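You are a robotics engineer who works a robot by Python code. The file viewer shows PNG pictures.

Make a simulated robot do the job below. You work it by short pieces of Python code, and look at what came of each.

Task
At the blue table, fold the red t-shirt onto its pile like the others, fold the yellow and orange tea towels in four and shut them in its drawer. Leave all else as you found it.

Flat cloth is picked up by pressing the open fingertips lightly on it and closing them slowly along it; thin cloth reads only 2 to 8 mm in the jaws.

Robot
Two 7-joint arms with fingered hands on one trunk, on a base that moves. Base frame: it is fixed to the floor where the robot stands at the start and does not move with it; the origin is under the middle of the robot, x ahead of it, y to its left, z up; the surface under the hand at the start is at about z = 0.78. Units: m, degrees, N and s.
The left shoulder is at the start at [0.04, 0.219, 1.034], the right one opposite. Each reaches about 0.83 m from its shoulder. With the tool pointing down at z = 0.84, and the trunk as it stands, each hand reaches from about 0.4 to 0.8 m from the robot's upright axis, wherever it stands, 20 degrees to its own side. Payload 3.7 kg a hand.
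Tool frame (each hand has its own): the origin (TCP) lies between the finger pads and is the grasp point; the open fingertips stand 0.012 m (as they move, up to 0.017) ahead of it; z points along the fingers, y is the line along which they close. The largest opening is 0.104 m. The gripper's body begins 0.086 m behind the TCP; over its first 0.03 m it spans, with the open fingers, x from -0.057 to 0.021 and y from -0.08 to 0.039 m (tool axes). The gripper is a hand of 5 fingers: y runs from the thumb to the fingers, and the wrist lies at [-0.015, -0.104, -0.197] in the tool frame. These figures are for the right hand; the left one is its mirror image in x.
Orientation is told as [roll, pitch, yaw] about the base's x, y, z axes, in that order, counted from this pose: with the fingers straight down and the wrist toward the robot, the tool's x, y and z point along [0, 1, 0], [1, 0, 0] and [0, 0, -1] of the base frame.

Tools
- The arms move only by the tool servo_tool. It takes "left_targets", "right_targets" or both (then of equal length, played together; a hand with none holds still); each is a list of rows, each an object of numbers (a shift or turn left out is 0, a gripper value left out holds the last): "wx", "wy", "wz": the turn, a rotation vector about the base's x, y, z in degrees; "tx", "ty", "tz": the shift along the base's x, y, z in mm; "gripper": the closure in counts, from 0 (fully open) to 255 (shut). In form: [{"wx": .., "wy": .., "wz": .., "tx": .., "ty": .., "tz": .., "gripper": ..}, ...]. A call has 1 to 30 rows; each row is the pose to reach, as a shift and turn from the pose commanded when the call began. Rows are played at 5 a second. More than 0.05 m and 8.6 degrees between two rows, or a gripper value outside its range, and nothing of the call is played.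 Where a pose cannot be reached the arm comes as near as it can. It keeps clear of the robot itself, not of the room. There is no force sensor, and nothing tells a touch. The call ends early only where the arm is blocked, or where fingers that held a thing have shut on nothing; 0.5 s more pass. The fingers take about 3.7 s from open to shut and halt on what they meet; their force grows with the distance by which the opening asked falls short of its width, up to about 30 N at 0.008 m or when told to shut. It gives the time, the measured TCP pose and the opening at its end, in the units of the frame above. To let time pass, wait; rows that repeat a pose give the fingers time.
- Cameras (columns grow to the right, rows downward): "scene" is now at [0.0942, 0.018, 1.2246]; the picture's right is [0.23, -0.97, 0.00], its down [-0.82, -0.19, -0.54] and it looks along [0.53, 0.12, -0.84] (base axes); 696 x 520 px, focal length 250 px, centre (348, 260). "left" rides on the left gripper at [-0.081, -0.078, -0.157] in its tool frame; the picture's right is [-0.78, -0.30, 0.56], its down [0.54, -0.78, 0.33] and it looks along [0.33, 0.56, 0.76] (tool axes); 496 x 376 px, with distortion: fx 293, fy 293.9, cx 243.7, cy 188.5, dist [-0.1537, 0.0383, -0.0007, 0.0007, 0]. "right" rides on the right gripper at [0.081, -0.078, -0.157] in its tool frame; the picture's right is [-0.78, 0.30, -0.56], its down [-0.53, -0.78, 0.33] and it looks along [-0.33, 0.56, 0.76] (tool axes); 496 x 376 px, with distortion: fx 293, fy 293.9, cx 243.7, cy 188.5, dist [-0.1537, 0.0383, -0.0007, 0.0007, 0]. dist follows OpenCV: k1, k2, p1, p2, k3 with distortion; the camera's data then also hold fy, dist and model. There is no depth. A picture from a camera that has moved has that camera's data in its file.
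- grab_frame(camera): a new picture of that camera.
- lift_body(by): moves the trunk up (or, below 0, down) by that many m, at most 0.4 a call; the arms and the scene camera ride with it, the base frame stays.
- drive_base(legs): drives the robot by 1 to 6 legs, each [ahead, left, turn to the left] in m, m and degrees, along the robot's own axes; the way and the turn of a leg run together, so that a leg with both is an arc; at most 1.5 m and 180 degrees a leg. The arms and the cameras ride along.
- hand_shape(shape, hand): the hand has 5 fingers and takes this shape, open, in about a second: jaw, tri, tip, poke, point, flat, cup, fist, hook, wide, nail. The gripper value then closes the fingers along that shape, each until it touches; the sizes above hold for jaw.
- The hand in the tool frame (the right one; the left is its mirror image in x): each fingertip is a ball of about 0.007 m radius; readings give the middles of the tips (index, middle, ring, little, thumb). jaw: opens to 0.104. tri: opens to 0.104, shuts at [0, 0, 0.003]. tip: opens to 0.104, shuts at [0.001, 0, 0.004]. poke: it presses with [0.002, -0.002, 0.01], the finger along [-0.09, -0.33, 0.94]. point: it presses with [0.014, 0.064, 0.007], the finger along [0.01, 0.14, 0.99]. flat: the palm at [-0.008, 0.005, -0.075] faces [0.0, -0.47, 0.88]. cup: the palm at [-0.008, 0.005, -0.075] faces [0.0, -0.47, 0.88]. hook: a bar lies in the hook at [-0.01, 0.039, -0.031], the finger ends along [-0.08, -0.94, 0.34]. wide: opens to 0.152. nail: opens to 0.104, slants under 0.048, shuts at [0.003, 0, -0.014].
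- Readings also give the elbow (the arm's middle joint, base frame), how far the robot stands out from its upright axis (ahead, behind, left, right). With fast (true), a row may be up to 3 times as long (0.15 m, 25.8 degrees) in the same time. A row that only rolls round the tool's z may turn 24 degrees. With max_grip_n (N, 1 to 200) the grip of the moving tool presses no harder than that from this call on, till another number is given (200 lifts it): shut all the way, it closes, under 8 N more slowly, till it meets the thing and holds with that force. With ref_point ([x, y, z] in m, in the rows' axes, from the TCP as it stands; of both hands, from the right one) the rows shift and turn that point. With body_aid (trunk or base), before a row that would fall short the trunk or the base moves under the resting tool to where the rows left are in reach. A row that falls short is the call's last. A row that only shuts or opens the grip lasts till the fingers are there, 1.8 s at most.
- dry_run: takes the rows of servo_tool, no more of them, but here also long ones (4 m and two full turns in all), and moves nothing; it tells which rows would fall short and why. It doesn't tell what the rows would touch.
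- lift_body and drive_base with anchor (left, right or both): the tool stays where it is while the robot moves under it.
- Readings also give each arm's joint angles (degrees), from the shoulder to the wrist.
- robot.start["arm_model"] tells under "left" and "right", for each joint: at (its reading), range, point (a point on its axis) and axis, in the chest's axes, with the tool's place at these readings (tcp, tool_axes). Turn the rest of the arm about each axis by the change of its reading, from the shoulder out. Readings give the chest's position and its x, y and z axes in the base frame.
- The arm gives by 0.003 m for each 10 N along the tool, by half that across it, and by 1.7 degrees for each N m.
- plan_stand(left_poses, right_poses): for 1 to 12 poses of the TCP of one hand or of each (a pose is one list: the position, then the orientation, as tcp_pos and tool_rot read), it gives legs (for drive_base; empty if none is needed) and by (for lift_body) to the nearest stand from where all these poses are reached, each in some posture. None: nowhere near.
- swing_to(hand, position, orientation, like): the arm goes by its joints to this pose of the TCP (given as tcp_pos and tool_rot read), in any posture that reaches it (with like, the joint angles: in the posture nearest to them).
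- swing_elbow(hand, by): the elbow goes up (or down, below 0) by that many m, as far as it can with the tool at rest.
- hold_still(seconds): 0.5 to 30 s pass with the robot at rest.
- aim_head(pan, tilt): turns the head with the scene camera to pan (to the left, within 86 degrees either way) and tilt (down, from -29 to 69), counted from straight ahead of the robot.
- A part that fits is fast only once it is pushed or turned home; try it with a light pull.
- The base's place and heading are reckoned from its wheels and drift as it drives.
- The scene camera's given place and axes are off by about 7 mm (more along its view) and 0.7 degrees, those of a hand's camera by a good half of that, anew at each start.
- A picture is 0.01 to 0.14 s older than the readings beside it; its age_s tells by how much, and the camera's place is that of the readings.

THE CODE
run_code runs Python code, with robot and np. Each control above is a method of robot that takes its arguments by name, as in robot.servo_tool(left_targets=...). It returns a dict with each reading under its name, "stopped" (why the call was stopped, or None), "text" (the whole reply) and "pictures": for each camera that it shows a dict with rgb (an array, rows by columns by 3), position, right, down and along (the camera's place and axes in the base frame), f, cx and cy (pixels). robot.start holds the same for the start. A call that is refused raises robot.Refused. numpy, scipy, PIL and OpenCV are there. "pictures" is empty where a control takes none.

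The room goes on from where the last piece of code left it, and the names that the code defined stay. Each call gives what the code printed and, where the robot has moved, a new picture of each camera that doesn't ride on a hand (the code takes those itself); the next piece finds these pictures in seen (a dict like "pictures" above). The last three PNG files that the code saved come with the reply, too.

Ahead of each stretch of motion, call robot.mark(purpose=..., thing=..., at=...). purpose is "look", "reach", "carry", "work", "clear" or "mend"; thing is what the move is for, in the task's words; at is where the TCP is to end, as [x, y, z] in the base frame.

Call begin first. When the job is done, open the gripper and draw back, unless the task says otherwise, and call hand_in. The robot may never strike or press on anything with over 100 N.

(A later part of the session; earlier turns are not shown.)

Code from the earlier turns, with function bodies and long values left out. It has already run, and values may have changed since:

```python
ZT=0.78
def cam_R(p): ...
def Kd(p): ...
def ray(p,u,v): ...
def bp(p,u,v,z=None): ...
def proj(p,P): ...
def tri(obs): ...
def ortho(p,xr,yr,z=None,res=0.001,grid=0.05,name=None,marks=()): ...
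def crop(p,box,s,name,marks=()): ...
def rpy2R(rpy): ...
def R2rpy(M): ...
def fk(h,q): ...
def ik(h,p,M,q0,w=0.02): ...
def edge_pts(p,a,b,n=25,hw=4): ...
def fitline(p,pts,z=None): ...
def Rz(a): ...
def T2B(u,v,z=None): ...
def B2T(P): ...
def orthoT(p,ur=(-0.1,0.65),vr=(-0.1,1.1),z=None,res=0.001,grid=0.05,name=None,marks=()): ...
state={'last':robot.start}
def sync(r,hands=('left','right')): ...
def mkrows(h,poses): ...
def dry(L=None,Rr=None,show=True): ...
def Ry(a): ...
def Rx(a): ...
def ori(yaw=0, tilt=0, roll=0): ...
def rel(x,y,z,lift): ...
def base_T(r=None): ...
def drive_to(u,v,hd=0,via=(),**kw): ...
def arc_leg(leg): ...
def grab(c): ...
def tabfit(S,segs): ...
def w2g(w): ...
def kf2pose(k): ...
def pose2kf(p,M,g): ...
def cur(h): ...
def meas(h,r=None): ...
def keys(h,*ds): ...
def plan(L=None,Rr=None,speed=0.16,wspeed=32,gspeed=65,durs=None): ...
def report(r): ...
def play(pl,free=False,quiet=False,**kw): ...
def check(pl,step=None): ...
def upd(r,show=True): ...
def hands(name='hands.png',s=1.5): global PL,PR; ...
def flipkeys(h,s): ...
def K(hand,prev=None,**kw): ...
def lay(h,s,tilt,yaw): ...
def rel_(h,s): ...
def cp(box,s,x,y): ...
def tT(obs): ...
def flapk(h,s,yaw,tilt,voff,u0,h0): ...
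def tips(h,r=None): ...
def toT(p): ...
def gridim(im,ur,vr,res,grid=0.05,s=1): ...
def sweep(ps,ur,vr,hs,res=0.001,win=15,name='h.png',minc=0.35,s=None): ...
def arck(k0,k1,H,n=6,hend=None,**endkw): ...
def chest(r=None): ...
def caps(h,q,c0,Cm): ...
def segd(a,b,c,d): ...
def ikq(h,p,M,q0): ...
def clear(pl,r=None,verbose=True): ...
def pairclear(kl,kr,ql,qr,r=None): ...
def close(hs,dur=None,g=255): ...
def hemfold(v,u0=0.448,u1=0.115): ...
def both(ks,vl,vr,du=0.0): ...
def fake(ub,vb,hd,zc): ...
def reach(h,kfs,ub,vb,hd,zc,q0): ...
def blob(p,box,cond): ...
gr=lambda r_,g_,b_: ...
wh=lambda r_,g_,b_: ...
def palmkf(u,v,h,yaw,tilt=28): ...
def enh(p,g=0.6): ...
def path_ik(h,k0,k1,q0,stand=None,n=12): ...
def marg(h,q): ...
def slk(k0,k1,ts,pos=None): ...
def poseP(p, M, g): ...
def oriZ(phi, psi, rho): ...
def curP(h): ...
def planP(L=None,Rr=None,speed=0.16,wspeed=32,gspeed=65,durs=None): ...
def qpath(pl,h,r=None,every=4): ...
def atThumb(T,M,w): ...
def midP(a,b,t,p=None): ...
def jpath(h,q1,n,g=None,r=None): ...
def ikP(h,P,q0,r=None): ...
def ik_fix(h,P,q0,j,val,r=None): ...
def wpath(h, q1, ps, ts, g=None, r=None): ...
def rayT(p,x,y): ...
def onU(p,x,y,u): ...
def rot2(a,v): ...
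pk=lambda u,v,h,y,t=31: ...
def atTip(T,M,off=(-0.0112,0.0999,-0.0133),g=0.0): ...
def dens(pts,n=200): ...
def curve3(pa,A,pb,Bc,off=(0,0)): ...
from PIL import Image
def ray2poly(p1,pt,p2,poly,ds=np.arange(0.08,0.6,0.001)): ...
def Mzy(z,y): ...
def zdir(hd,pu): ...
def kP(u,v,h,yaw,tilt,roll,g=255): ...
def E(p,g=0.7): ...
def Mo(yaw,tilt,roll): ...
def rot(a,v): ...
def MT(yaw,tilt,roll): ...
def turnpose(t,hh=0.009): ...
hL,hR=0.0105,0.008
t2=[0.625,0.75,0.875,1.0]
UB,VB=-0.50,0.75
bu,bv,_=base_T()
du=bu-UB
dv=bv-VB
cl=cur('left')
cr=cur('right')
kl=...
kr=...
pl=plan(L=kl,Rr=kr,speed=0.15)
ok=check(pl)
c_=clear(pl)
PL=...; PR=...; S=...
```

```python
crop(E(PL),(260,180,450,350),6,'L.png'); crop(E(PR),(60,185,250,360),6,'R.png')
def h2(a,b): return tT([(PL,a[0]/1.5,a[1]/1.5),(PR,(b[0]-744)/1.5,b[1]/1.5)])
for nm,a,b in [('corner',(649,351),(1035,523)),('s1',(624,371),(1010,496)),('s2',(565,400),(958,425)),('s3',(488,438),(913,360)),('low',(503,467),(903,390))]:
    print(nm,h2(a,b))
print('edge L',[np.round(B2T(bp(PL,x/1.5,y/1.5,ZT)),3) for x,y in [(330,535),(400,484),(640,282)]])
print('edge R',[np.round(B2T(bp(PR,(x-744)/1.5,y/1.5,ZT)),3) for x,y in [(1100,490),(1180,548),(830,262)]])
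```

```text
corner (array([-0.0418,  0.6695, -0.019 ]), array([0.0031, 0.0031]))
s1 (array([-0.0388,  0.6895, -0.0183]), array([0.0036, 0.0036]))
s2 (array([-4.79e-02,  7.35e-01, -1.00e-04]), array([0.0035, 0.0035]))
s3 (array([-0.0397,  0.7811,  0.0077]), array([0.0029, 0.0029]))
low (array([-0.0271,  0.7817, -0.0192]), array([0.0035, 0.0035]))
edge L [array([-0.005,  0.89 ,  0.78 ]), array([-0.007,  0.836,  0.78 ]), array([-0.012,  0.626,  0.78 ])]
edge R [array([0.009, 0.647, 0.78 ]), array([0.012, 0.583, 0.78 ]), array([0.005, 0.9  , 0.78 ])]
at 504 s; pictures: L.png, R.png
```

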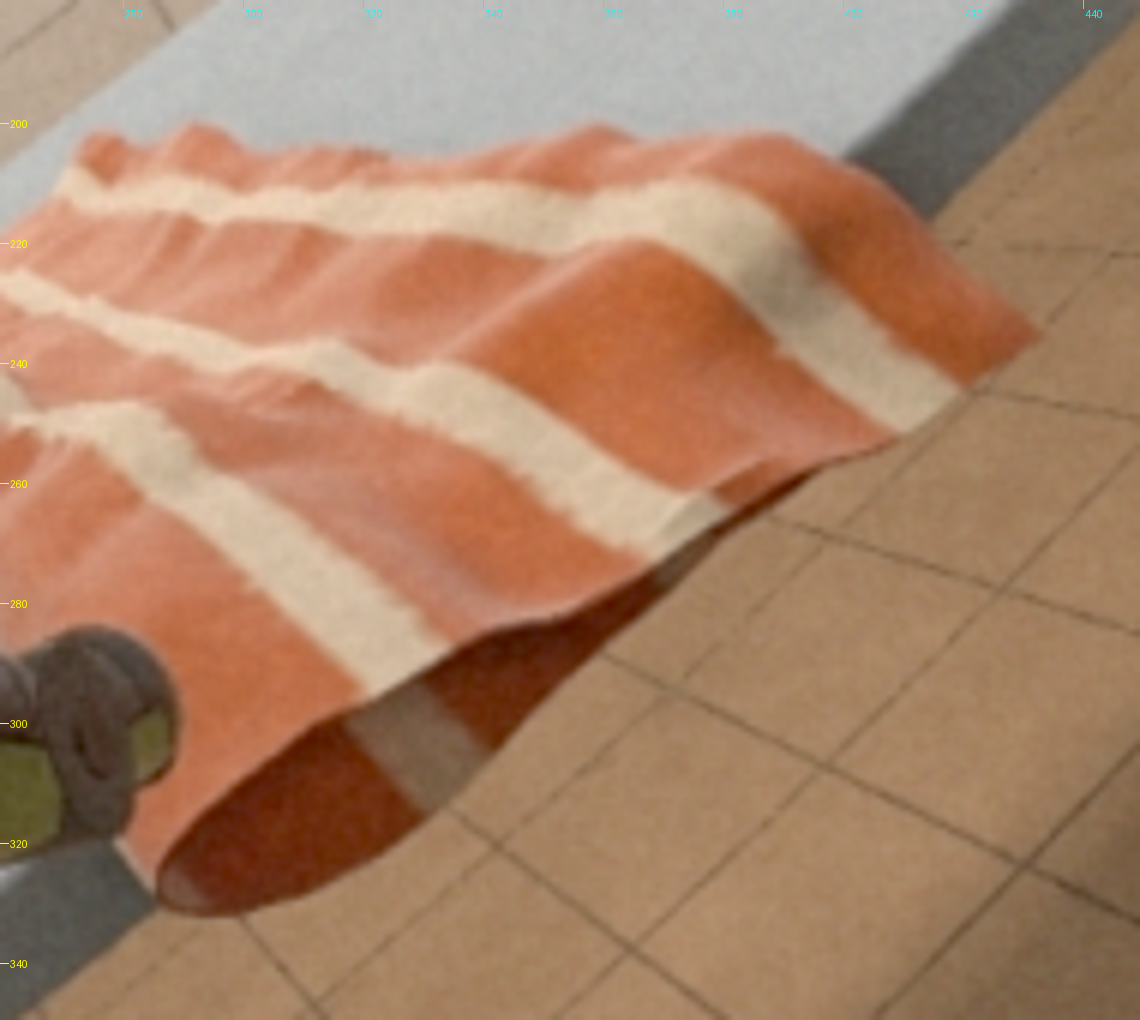

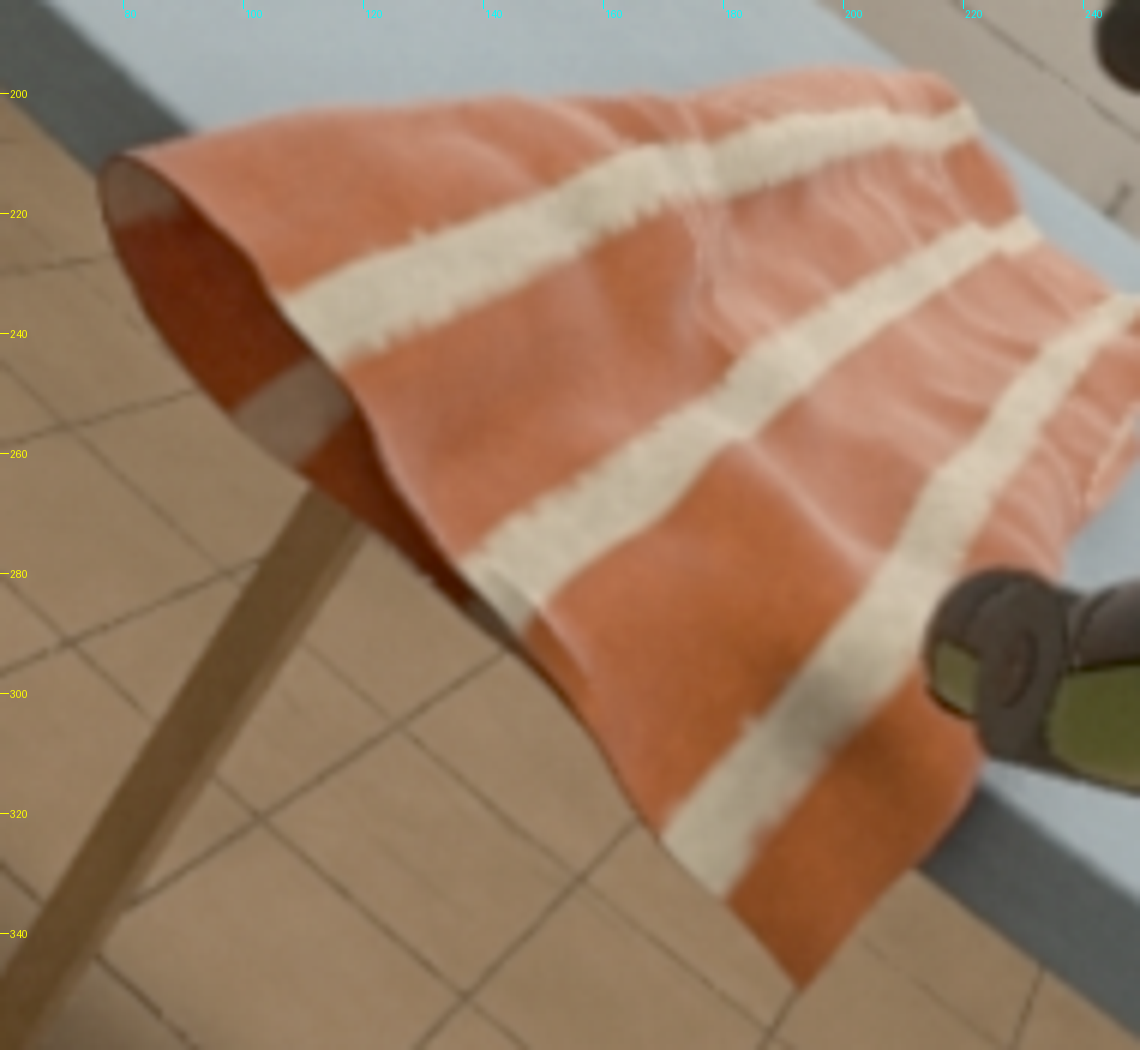

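```python
vLt,vRt=0.796,0.694
def thL(u,h,w,tilt=68,yaw=28,roll=0,dv=0): return atThumb([u,vLt+dv,h],MT(-yaw,tilt,-roll),w)
def thR(u,h,w,tilt=68,yaw=28,roll=0,dv=0): return atThumb([u,vRt-dv,h],MT(yaw,tilt,roll),w)
way=[(-0.092,0.0,0.072,60,28,0,0.014),(-0.072,-0.045,0.078,68,28,0,0.008),(-0.04,-0.054,0.078,68,28,0,0.002)]
pl=planP(L=[thL(*w) for w in way],Rr=[thR(*w) for w in way],speed=0.09)
ok=check(pl); c_=clear(pl); qpath(pl,'right',every=4)
if ok:
    r=play(pl)
    S=grab('scene'); PL=grab('left'); PR=grab('right')
    Image.fromarray(np.hstack([E(PL)['rgb'],E(PR)['rgb']])).resize((1984,752),Image.LANCZOS).save('hands.png')
    print(np.round(tips('left'),3)); print(np.round(tips('right'),3))
```

```text
8 rows (step 1 ): ['every row is in reach']
arm-arm (np.float64(0.054), (7, 'Lcam', 'Rcam')) table (np.float64(0.046), (7, 'Lpalm')) ikerr 0.0
right 3 [-13.  11. -22.  86.  -6.  31.  11.] 0.0 [-0.51  0.47  0.92]
right 7 [ -1.   6. -22.  62.  -6.  46.  11.] 0.0 [-0.45  0.5   0.91]
["left joints allow a turn about the tool's z of: [190.0, -20.0]", "right joints allow a turn about the tool's z of: [40.0, -120.0]"]
t=505.9 stopped=None
 left: uvh=[-0.0253  0.7906 -0.0113] ytr=[-27.5  68.   -0.4] w=0.0771 err_mm=[ 1.2 -0.2 -0.7] elbow=[-0.45  0.96  0.91] q=[ -3  -1 -11  63 -23  48  19]
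 right: uvh=[-0.0256  0.6994 -0.0114] ytr=[28.2 67.9 -0.1] w=0.0760 err_mm=[ 0.8  0.2 -0.8] elbow=[-0.44  0.5   0.91] q=[ -1   6 -22  63  -5  46  10]
[[-0.009  0.775  0.03 ]
 [-0.001  0.791  0.03 ]
 [ 0.003  0.808  0.031]
 [-0.     0.826  0.038]
 [-0.038  0.798 -0.056]]
[[-0.01   0.715  0.028]
 [-0.002  0.7    0.029]
 [ 0.003  0.684  0.032]
 [-0.002  0.664  0.034]
 [-0.038  0.692 -0.056]]
at 506 s; pictures: scene, hands.png
```

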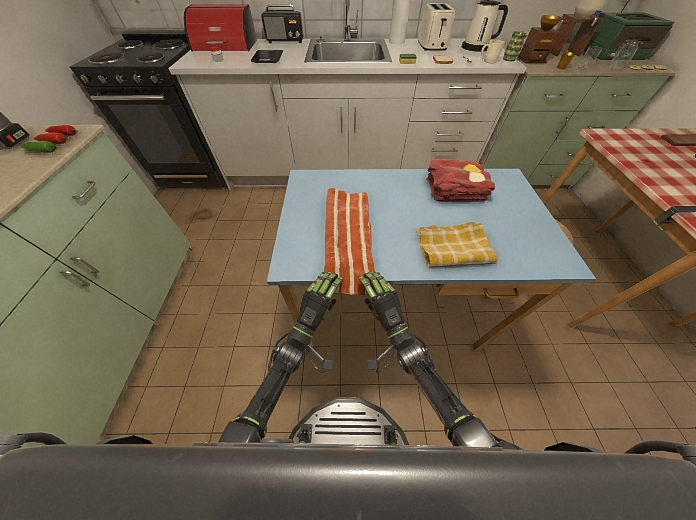

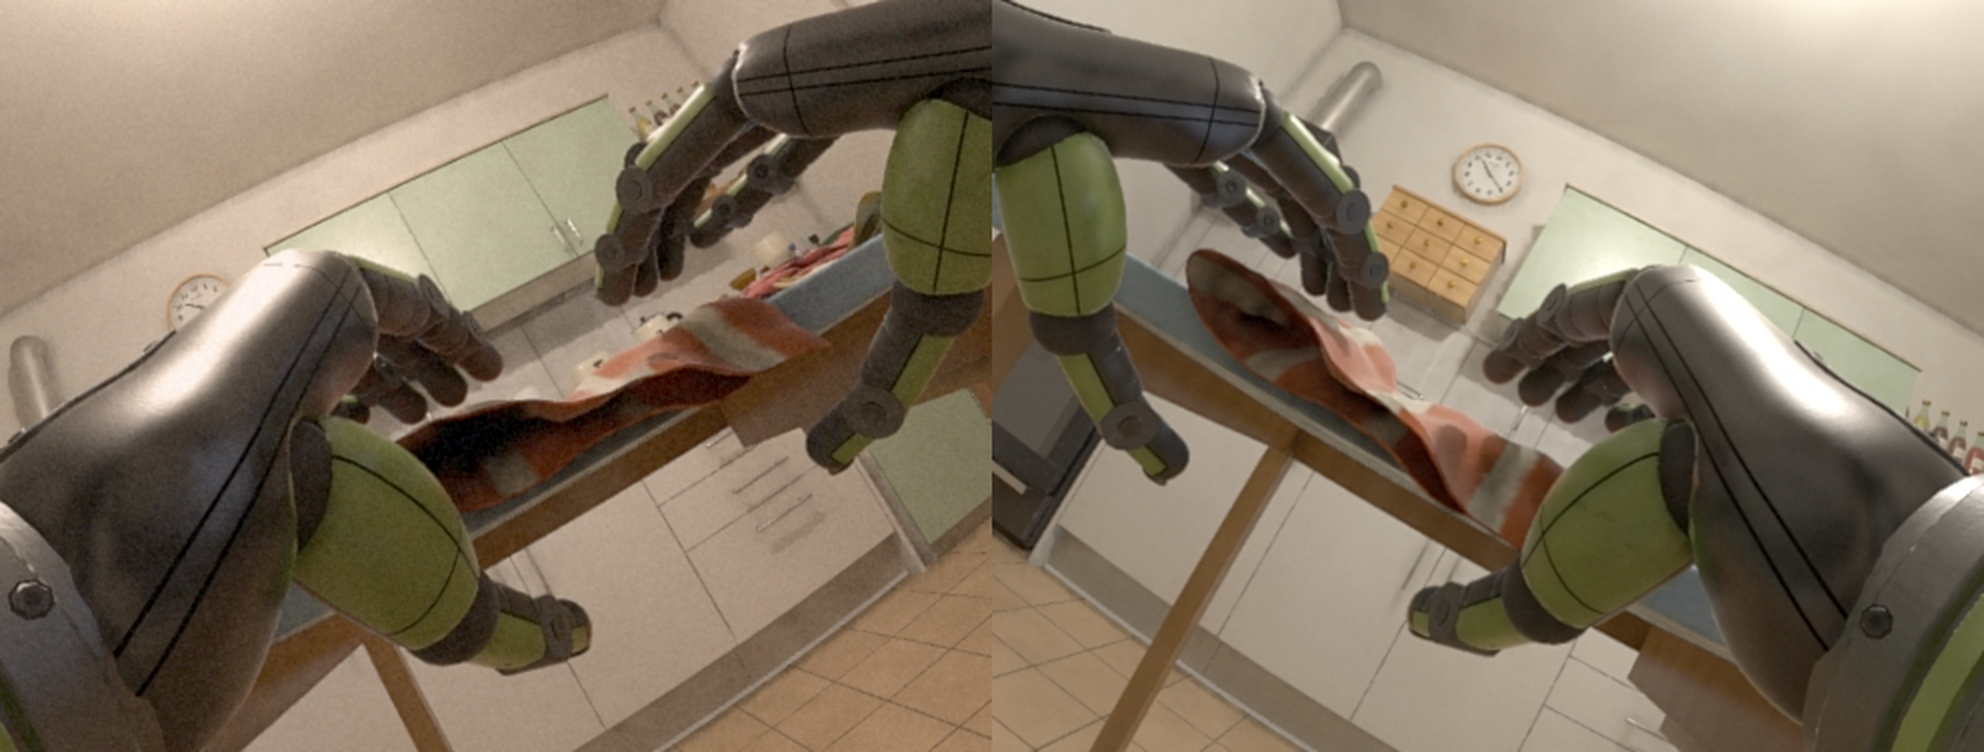

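```python
print(tT([(PL,372,196),(PR,238,258)]), tT([(PL,255,248),(PR,137,191)]))
way=[(-0.005,-0.05,0.077),(-0.011,-0.038,0.068),(-0.0155,-0.024,0.055),(-0.016,-0.008,0.038),(-0.015,0.002,0.022)]
pl=planP(L=[thL(*w) for w in way],Rr=[thR(*w) for w in way],speed=0.05)
ok=check(pl)
if ok:
    r=play(pl)
    PL=grab('left'); PR=grab('right')
    Image.fromarray(np.hstack([E(PL)['rgb'],E(PR)['rgb']])).resize((1984,752),Image.LANCZOS).save('hands.png')
    print(np.round(tips('left'),3)[[0,1,4]]); print(np.round(tips('right'),3)[[0,1,4]])
```

```text
(array([-0.0229,  0.6966, -0.0232]), array([0.003, 0.003])) (array([-0.013 ,  0.7857, -0.0157]), array([0.0009, 0.0009]))
14 rows (step 1 ): ['every row is in reach']
["left joints allow a turn about the tool's z of: [250.0, -30.0]", "right joints allow a turn about the tool's z of: [40.0, -120.0]"]
t=510.2 stopped=None
 left: uvh=[-0.0095  0.7935  0.018 ] ytr=[-27.5  67.9  -0.4] w=0.0232 err_mm=[ 1.2 -0.2 -1.4] elbow=[-0.46  0.97  0.91] q=[ -3   0 -12  70 -24  41  22]
 right: uvh=[-0.0094  0.6962  0.0193] ytr=[28.2 67.9 -0.1] w=0.0220 err_mm=[ 1.3 -0.1 -0.1] elbow=[-0.45  0.49  0.91] q=[ -1   8 -22  70  -5  39  12]
[[-0.003  0.783  0.033]
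 [ 0.005  0.798  0.033]
 [-0.012  0.795 -0.001]]
[[-0.003  0.707  0.034]
 [ 0.005  0.692  0.034]
 [-0.013  0.694  0.001]]
at 510 s; pictures: scene, hands.png
```

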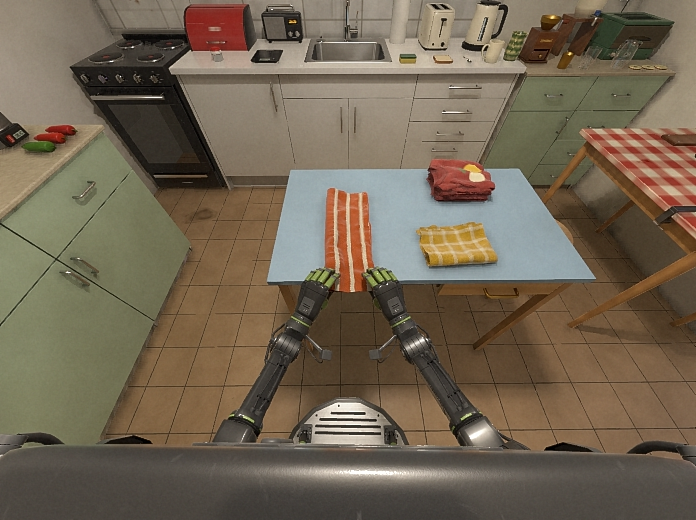

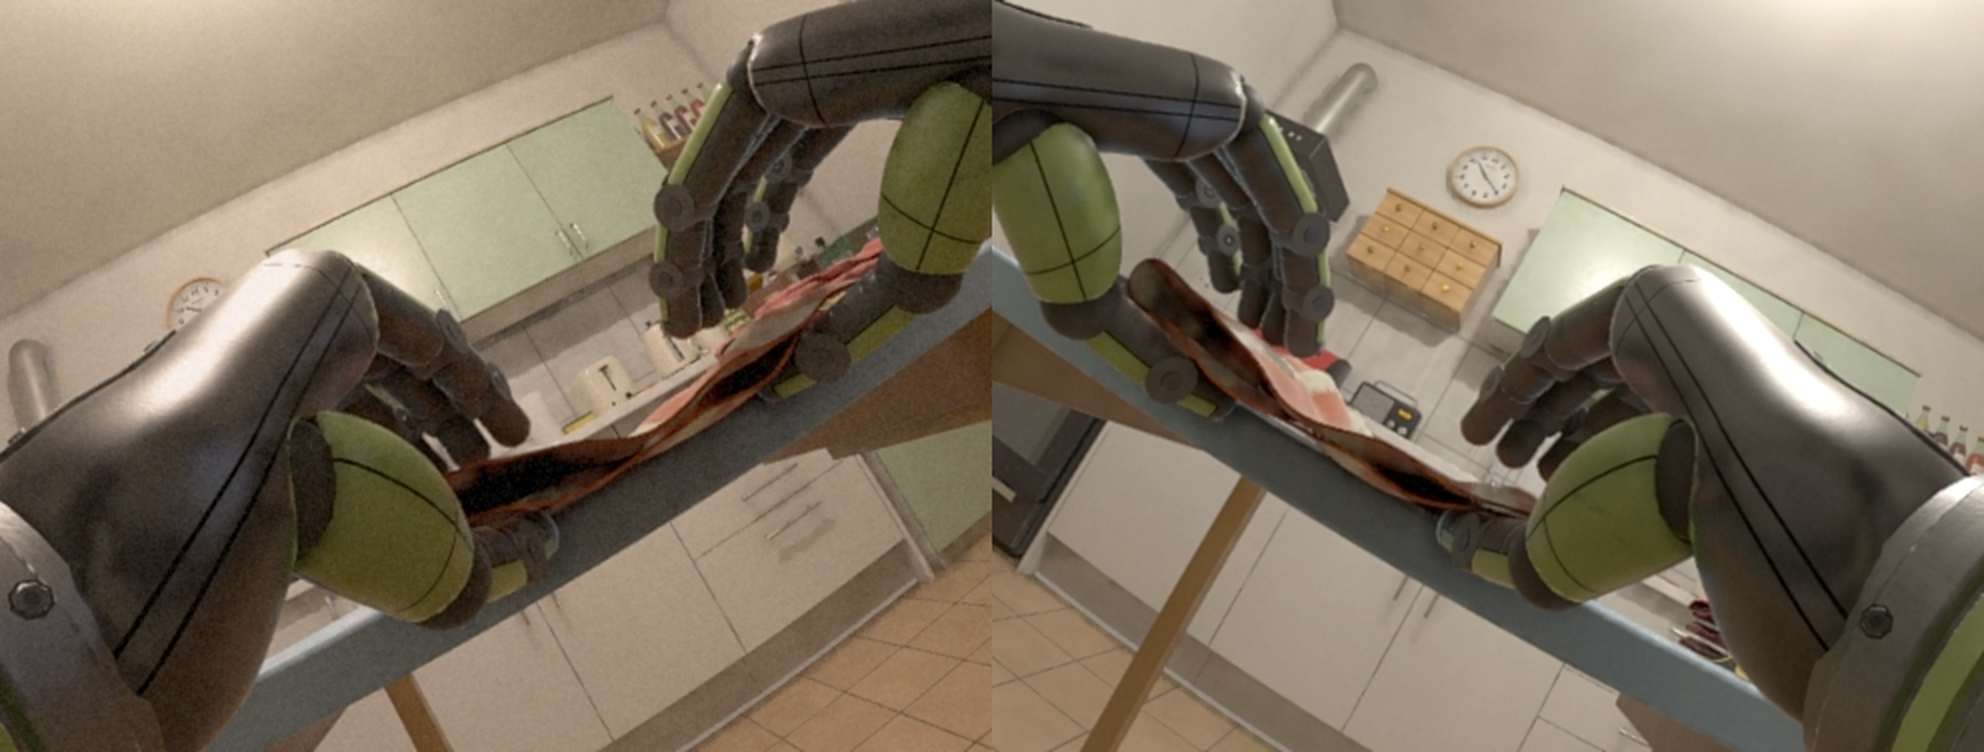

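```python
a=list(thL(-0.016,0.004,0.0)); a[2]=255.; b=list(thR(-0.016,0.004,0.0)); b[2]=255.
pl=planP(L=[tuple(a)],Rr=[tuple(b)],speed=0.03)
r=play(pl)
r=close(['left','right'],dur=0.4)
S=grab('scene'); PL=grab('left'); PR=grab('right')
Image.fromarray(np.hstack([E(PL)['rgb'],E(PR)['rgb']])).resize((1984,752),Image.LANCZOS).save('hands.png')
o=orthoT(S,ur=(-0.15,0.5),vr=(0.5,1.0),z=ZT+0.01,res=0.0006,name='ortho.png')
```

```text
["left joints allow a turn about the tool's z of: [250.0, -30.0]", "right joints allow a turn about the tool's z of: [40.0, -120.0]"]
t=511.8 stopped=None
 left: uvh=[-0.0143  0.7953  0.0112] ytr=[-27.5  68.   -0.4] w=0.0075 err_mm=[ 1.  -0.4 -0. ] elbow=[-0.46  0.97  0.91] q=[ -3   0 -12  68 -23  43  22]
 right: uvh=[-0.0146  0.6949  0.0111] ytr=[28.2 67.9  0. ] w=0.0000 err_mm=[ 0.8  0.5 -0.1] elbow=[-0.45  0.49  0.91] q=[ -1   8 -22  69  -5  41  12]
["left joints allow a turn about the tool's z of: [250.0, -30.0]", "right joints allow a turn about the tool's z of: [40.0, -120.0]"]
t=513.0 stopped=None
 left: uvh=[-0.0143  0.795   0.011 ] ytr=[-27.5  67.9  -0.4] w=0.0041 err_mm=[ 1.  -0.7 -0.2] elbow=[-0.46  0.97  0.91] q=[ -3   0 -12  68 -23  43  22]
 right: uvh=[-0.0148  0.6948  0.0114] ytr=[28.1 67.9 -0. ] w=0.0000 err_mm=[0.6 0.5 0.2] elbow=[-0.45  0.49  0.91] q=[ -1   8 -22  69  -5  41  12]
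left [[-6.4, 10.8, 3.9], [11.2, 10.7, 3.9], [27.9, 3.8, 0.1], [1.2, 1.5, -2.7]]
right [[7.5, 5.1, 5.4], [-9.0, 5.5, 4.6], [-26.4, 0.3, 1.2], [0.3, -6.0, 3.9]]
at 513 s; pictures: scene, hands.png, ortho.png
```

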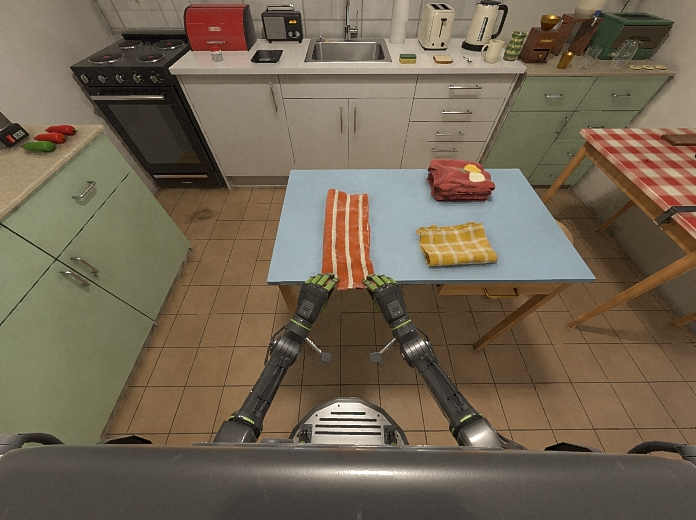

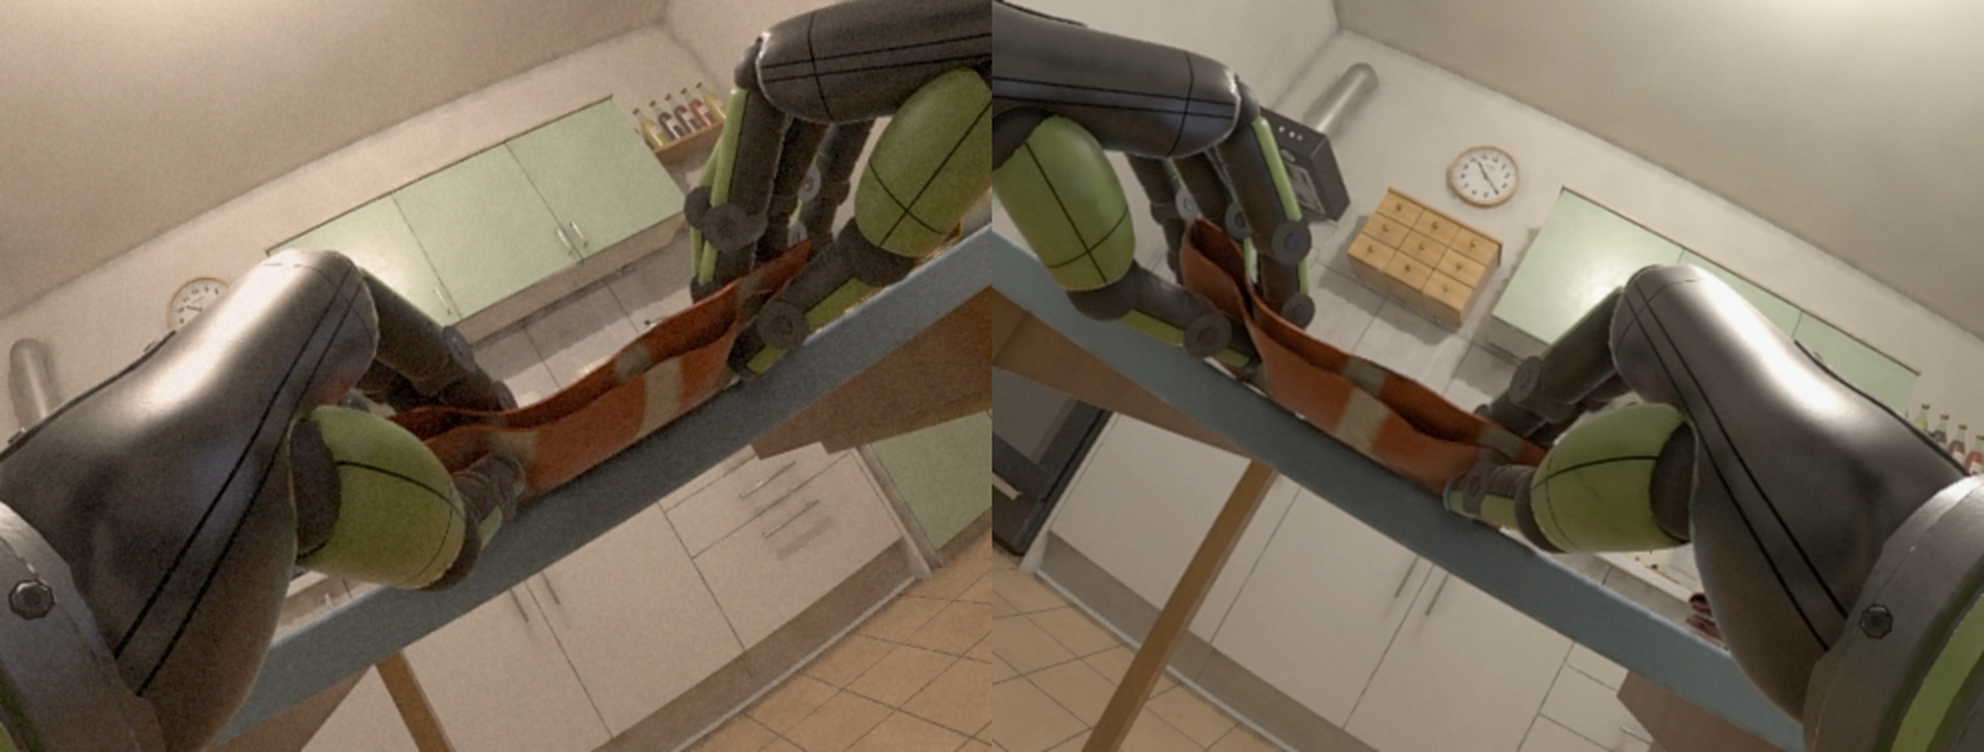

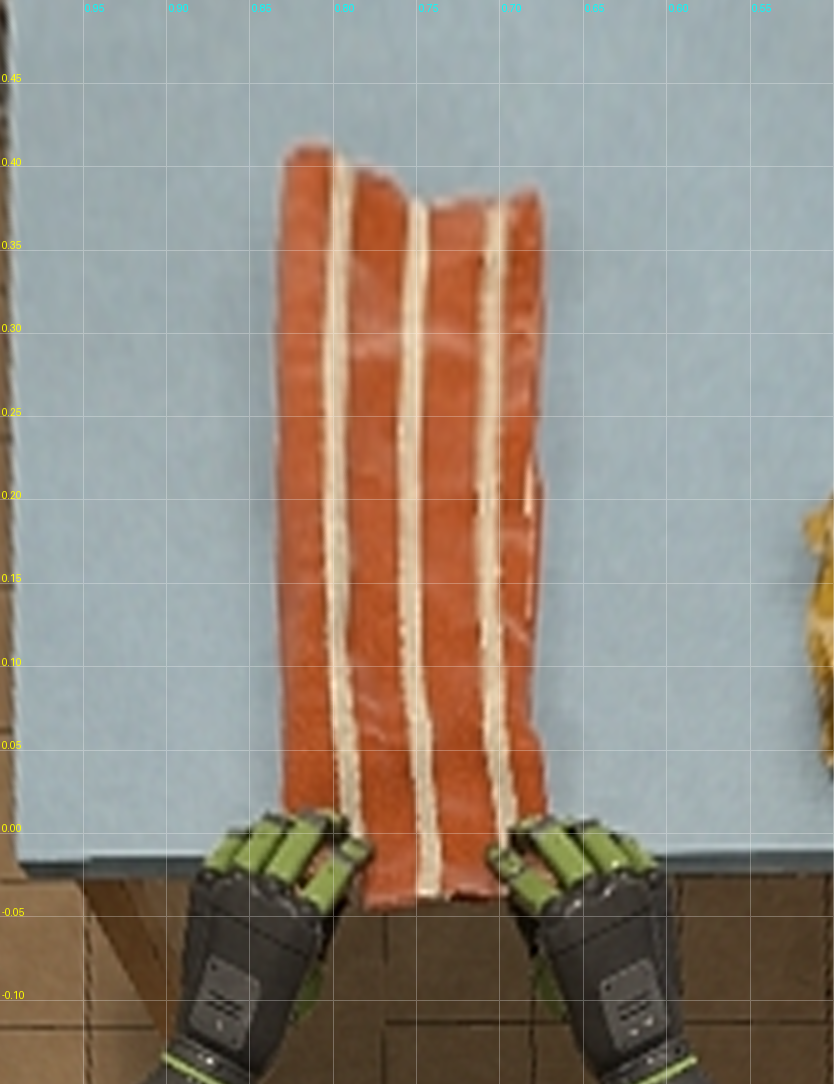

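```python
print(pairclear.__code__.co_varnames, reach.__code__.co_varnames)
r=state['last']; ql=np.array(r['left_joint angles']); qr=np.array(r['right_joint angles'])
vL2,vR2=0.801,0.701
def both2(u,h,tilt,yaw,roll,g=255): return np.array([u,vL2,h,-yaw,tilt,-roll,g],float),np.array([u,vR2,h,yaw,tilt,roll,g],float)
q0l=np.array([45,15,-30,60,50,-50,-10.]); q0r=q0l.copy()
for zc in (1.2275,1.14,1.10):
  fk_=fake(-0.334,0.751,0,zc)
  for spec in [(0.283,0.135,25,28,8),(0.283,0.055,25,28,8),(0.365,0.03,-8,26,14),(0.39,0.04,-10,26,14),(0.365,0.03,0,28,14)]:
    a,b=both2(*spec)
    try: out=pairclear(a,b,q0l,q0r,fk_)
    except Exception as e: out=repr(e)
    print(zc,spec,out if isinstance(out,str) else [np.round(x,3) if isinstance(x,(float,np.ndarray)) else x for x in out])
```

```text
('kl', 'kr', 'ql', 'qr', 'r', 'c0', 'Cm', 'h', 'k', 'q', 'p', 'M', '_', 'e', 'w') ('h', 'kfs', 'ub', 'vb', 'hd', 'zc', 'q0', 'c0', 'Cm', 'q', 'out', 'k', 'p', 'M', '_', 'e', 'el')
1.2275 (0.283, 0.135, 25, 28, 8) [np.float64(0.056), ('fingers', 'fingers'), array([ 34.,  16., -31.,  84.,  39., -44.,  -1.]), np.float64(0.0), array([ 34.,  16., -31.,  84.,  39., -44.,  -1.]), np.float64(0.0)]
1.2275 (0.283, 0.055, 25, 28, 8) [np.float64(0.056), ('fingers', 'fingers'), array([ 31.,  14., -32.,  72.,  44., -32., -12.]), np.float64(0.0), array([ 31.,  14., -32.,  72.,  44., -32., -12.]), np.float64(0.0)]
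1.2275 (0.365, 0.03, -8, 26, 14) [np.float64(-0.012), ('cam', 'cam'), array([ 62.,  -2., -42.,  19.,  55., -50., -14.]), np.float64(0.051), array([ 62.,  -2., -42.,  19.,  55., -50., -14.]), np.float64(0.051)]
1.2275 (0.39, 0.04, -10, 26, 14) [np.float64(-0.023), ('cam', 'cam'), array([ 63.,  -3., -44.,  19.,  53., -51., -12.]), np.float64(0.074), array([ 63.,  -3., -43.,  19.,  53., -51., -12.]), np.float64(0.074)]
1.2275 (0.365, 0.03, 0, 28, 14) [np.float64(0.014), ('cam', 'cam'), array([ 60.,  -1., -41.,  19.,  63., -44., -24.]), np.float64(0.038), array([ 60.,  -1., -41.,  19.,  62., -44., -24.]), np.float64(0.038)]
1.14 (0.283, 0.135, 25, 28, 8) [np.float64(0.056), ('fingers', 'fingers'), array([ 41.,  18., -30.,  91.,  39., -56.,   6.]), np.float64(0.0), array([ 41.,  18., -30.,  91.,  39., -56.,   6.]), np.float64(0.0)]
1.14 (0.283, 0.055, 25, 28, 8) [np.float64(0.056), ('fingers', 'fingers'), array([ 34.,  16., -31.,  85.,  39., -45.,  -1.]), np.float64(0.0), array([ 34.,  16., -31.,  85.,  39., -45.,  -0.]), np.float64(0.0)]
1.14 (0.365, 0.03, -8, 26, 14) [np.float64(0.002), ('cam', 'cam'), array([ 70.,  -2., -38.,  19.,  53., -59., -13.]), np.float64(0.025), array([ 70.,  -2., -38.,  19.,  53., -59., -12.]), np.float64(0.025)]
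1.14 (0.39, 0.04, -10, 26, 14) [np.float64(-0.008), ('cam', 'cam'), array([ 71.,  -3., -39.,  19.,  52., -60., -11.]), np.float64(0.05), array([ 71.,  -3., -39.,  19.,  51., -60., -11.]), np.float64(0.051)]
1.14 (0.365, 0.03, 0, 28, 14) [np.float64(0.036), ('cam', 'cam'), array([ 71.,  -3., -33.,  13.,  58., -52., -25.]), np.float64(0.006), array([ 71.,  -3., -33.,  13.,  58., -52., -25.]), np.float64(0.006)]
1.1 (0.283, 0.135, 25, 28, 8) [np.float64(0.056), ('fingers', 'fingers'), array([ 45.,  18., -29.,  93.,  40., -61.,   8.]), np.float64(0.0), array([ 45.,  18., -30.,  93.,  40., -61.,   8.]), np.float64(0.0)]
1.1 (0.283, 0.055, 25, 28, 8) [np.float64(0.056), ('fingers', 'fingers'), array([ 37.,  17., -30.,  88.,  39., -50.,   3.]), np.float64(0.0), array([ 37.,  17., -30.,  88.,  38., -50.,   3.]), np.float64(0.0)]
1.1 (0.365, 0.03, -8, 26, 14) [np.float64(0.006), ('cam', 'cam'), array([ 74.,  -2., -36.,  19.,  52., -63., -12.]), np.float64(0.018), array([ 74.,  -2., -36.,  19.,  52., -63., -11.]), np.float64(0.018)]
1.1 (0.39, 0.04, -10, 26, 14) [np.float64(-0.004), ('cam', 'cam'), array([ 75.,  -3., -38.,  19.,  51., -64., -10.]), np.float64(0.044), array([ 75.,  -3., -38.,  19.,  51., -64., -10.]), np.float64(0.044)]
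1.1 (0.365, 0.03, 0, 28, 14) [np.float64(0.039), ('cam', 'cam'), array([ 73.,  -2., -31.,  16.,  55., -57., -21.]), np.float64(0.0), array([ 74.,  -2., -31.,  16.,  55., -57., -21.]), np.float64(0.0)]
at 513 s; pictures: none, as the robot has not moved
```

```python
specs=[(-0.06,0.022,66,28,0),(-0.112,0.05,60,28,1),(-0.09,0.112,50,29,4),(-0.03,0.138,38,30,8),(0.025,0.13,28,31,12)]
kl=[both2(*s)[0] for s in specs]; kr=[both2(*s)[1] for s in specs]
pl=plan(L=kl,Rr=kr,speed=0.10)
ok=check(pl); c_=clear(pl); qpath(pl,'right',every=4)
fk_=fake(-0.334,0.751,0,1.2275)
for spec in [(0.188,0.13,28,31,12),(0.25,0.07,5,31,17),(0.275,0.03,-5,31,20),(0.30,0.045,-8,31,20),(0.275,0.03,0,28,18)]:
    a,b=both2(*spec)
    out=pairclear(a,b,q0l,q0r,fk_)
    print(spec,[np.round(x,3) if isinstance(x,(float,np.ndarray)) else x for x in out[:4]])
```

```text
15 rows (step 1 ): ['every row is in reach']
arm-arm (np.float64(0.058), (14, 'Lfingers', 'Rfingers')) table (np.float64(0.058), (0, 'Lpalm')) ikerr 0.0001
right 3 [-17.  11. -22.  91.  -6.  29.   9.] 0.0 [-0.53  0.47  0.92]
right 7 [-17.  21. -26. 115.  -4.  -0.  16.] 0.0 [-0.53  0.42  0.94]
right 11 [  9.  33. -36. 117.  15. -27.  24.] 0.0 [-0.4   0.37  0.96]
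right 14 [ 30.  35. -47. 103.  37. -32.  21.] 0.0 [-0.31  0.36  1.  ]
(0.188, 0.13, 28, 31, 12) [np.float64(0.058), ('fingers', 'fingers'), array([ 19.,  23., -28., 103.,  43., -43.,  -1.]), np.float64(0.0)]
(0.25, 0.07, 5, 31, 17) [np.float64(0.05), ('fingers', 'fingers'), array([ 39.,  14., -33.,  70.,  52., -58.,  -6.]), np.float64(0.0)]
(0.275, 0.03, -5, 31, 20) [np.float64(0.049), ('fingers', 'fingers'), array([ 51.,   6., -34.,  40.,  57., -59., -16.]), np.float64(0.0)]
(0.3, 0.045, -8, 31, 20) [np.float64(0.048), ('fingers', 'fingers'), array([ 64.,  -2., -32.,  13.,  60., -57., -27.]), np.float64(0.0)]
(0.275, 0.03, 0, 28, 18) [np.float64(0.052), ('fingers', 'fingers'), array([ 45.,   8., -33.,  51.,  52., -55., -10.]), np.float64(0.0)]
at 513 s; pictures: scene
```

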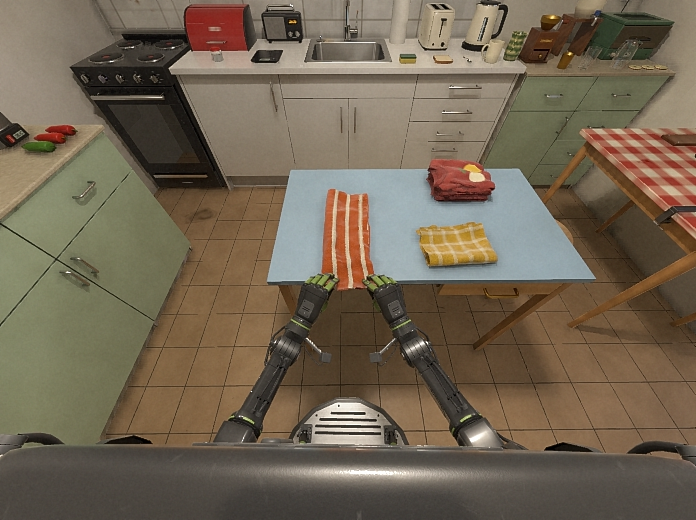

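```python
robot.mark(purpose='work', thing='orange tea towel', at=[float(x) for x in T2B(0.255,vR2,ZT+0.03)])
r=play(pl)
S=grab('scene'); PL=grab('left'); PR=grab('right'); hands()
o=orthoT(S,ur=(-0.15,0.5),vr=(0.5,1.0),z=ZT+0.01,res=0.0006,name='ortho.png')
```

```text
["left joints allow a turn about the tool's z of: [20.0, -120.0]", "right joints allow a turn about the tool's z of: [80.0, -20.0]"]
t=516.5 stopped=None
 left: uvh=[0.0251 0.8001 0.1291] ytr=[-31.2  27.8 -11.9] w=0.0029 err_mm=[ 0.1 -0.9 -0.9] elbow=[-0.29  1.16  1.04] q=[ 39  41 -60 104  30 -27  37]
 right: uvh=[0.0252 0.7017 0.1303] ytr=[30.9 28.  12.4] w=0.0000 err_mm=[0.2 0.7 0.3] elbow=[-0.32  0.36  1.  ] q=[ 29  35 -46 104  37 -33  20]
at 516 s; pictures: scene, hands.png, ortho.png
```

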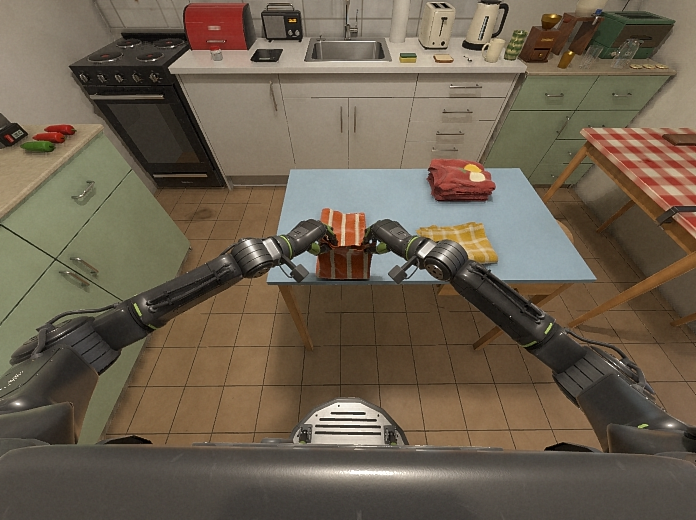

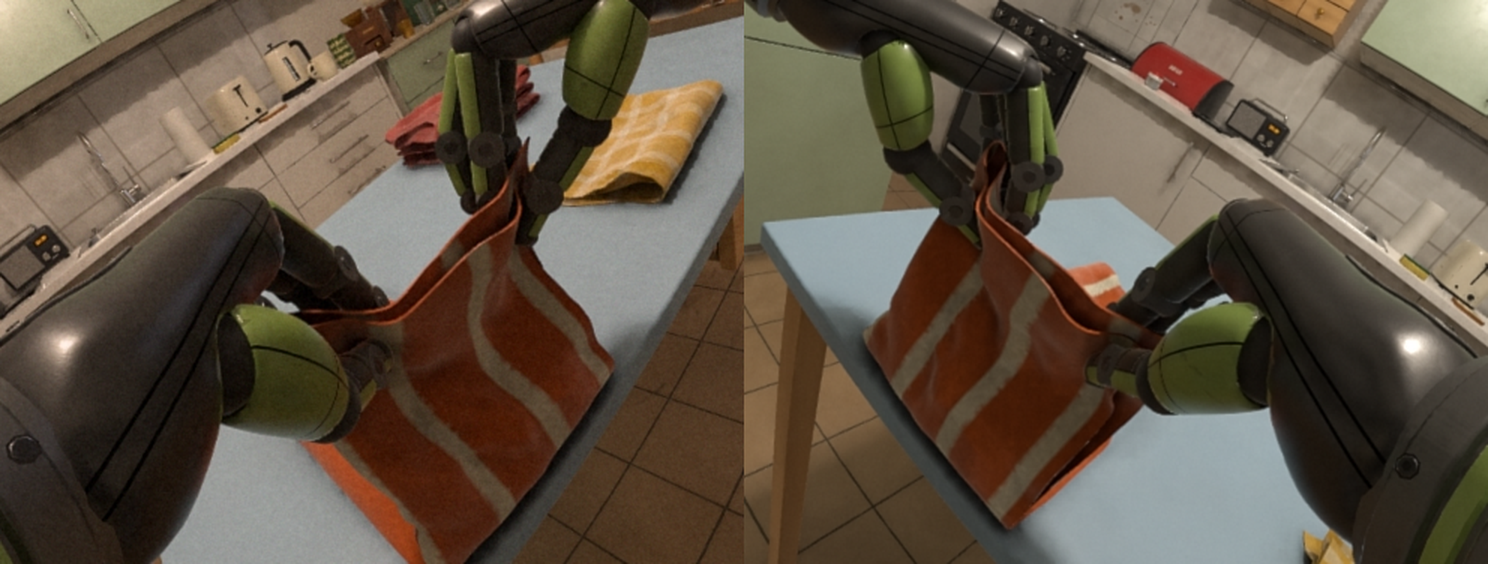

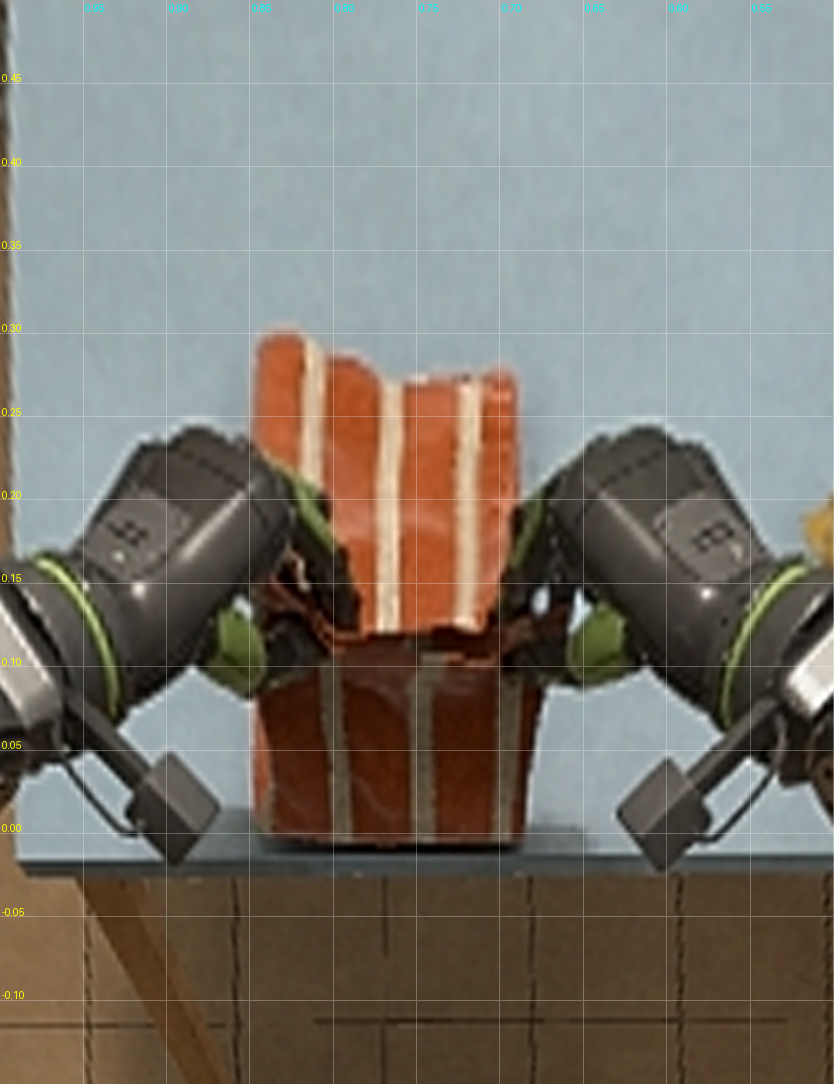

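```python
r=robot.drive_base(legs=[arc_leg(drive_to(-0.345,0.76,0)[0])]); upd(r)
vL2,vR2=0.811,0.711
specs=[(0.215,0.088,12,31,16),(0.238,0.055,-3,31,19)]
kl=[both2(*s)[0] for s in specs]; kr=[both2(*s)[1] for s in specs]
pl=plan(L=kl,Rr=kr,speed=0.08)
ok=check(pl); c_=clear(pl)
if ok:
    r=play(pl)
S=grab('scene'); PL=grab('left'); PR=grab('right'); hands()
o=orthoT(S,ur=(-0.05,0.45),vr=(0.5,1.0),z=ZT+0.015,res=0.0005,name='ortho.png')
```

```text
t=518.6 stopped=None
 left: uvh=[0.1755 0.8135 0.1288] ytr=[-30.9  27.8 -11.9] w=0.0029 err_mm=[0. 0. 0.] elbow=[-0.14  1.18  1.04] q=[ 39  41 -60 104  30 -27  37]
 right: uvh=[0.1761 0.715  0.1301] ytr=[31.2 28.  12.4] w=0.0000 err_mm=[0. 0. 0.] elbow=[-0.16  0.37  1.  ] q=[ 29  35 -46 104  37 -33  20]
 base [-0.348  0.761  0.1  ] chest z 1.2272
7 rows (step 1 ): ['every row is in reach']
arm-arm (np.float64(0.049), (6, 'Lfingers', 'Rfingers')) table (np.float64(0.085), (6, 'Lpalm')) ikerr 0.0001
["left joints allow a turn about the tool's z of: [40.0, -100.0]", "right joints allow a turn about the tool's z of: [100.0, -40.0]"]
t=520.6 stopped=None
 left: uvh=[0.2372 0.8095 0.0546] ytr=[-31.   -3.2 -19.1] w=0.0026 err_mm=[-0.8 -1.5 -0.4] elbow=[-0.04  1.09  1.09] q=[ 62  23 -77  62  82 -43   5]
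 right: uvh=[0.2375 0.7119 0.055 ] ytr=[30.9 -3.1 19.3] w=0.0000 err_mm=[-0.5  0.9 -0. ] elbow=[-0.06  0.45  1.05] q=[ 52  20 -56  62  68 -53   2]
at 521 s; pictures: scene, hands.png, ortho.png
```

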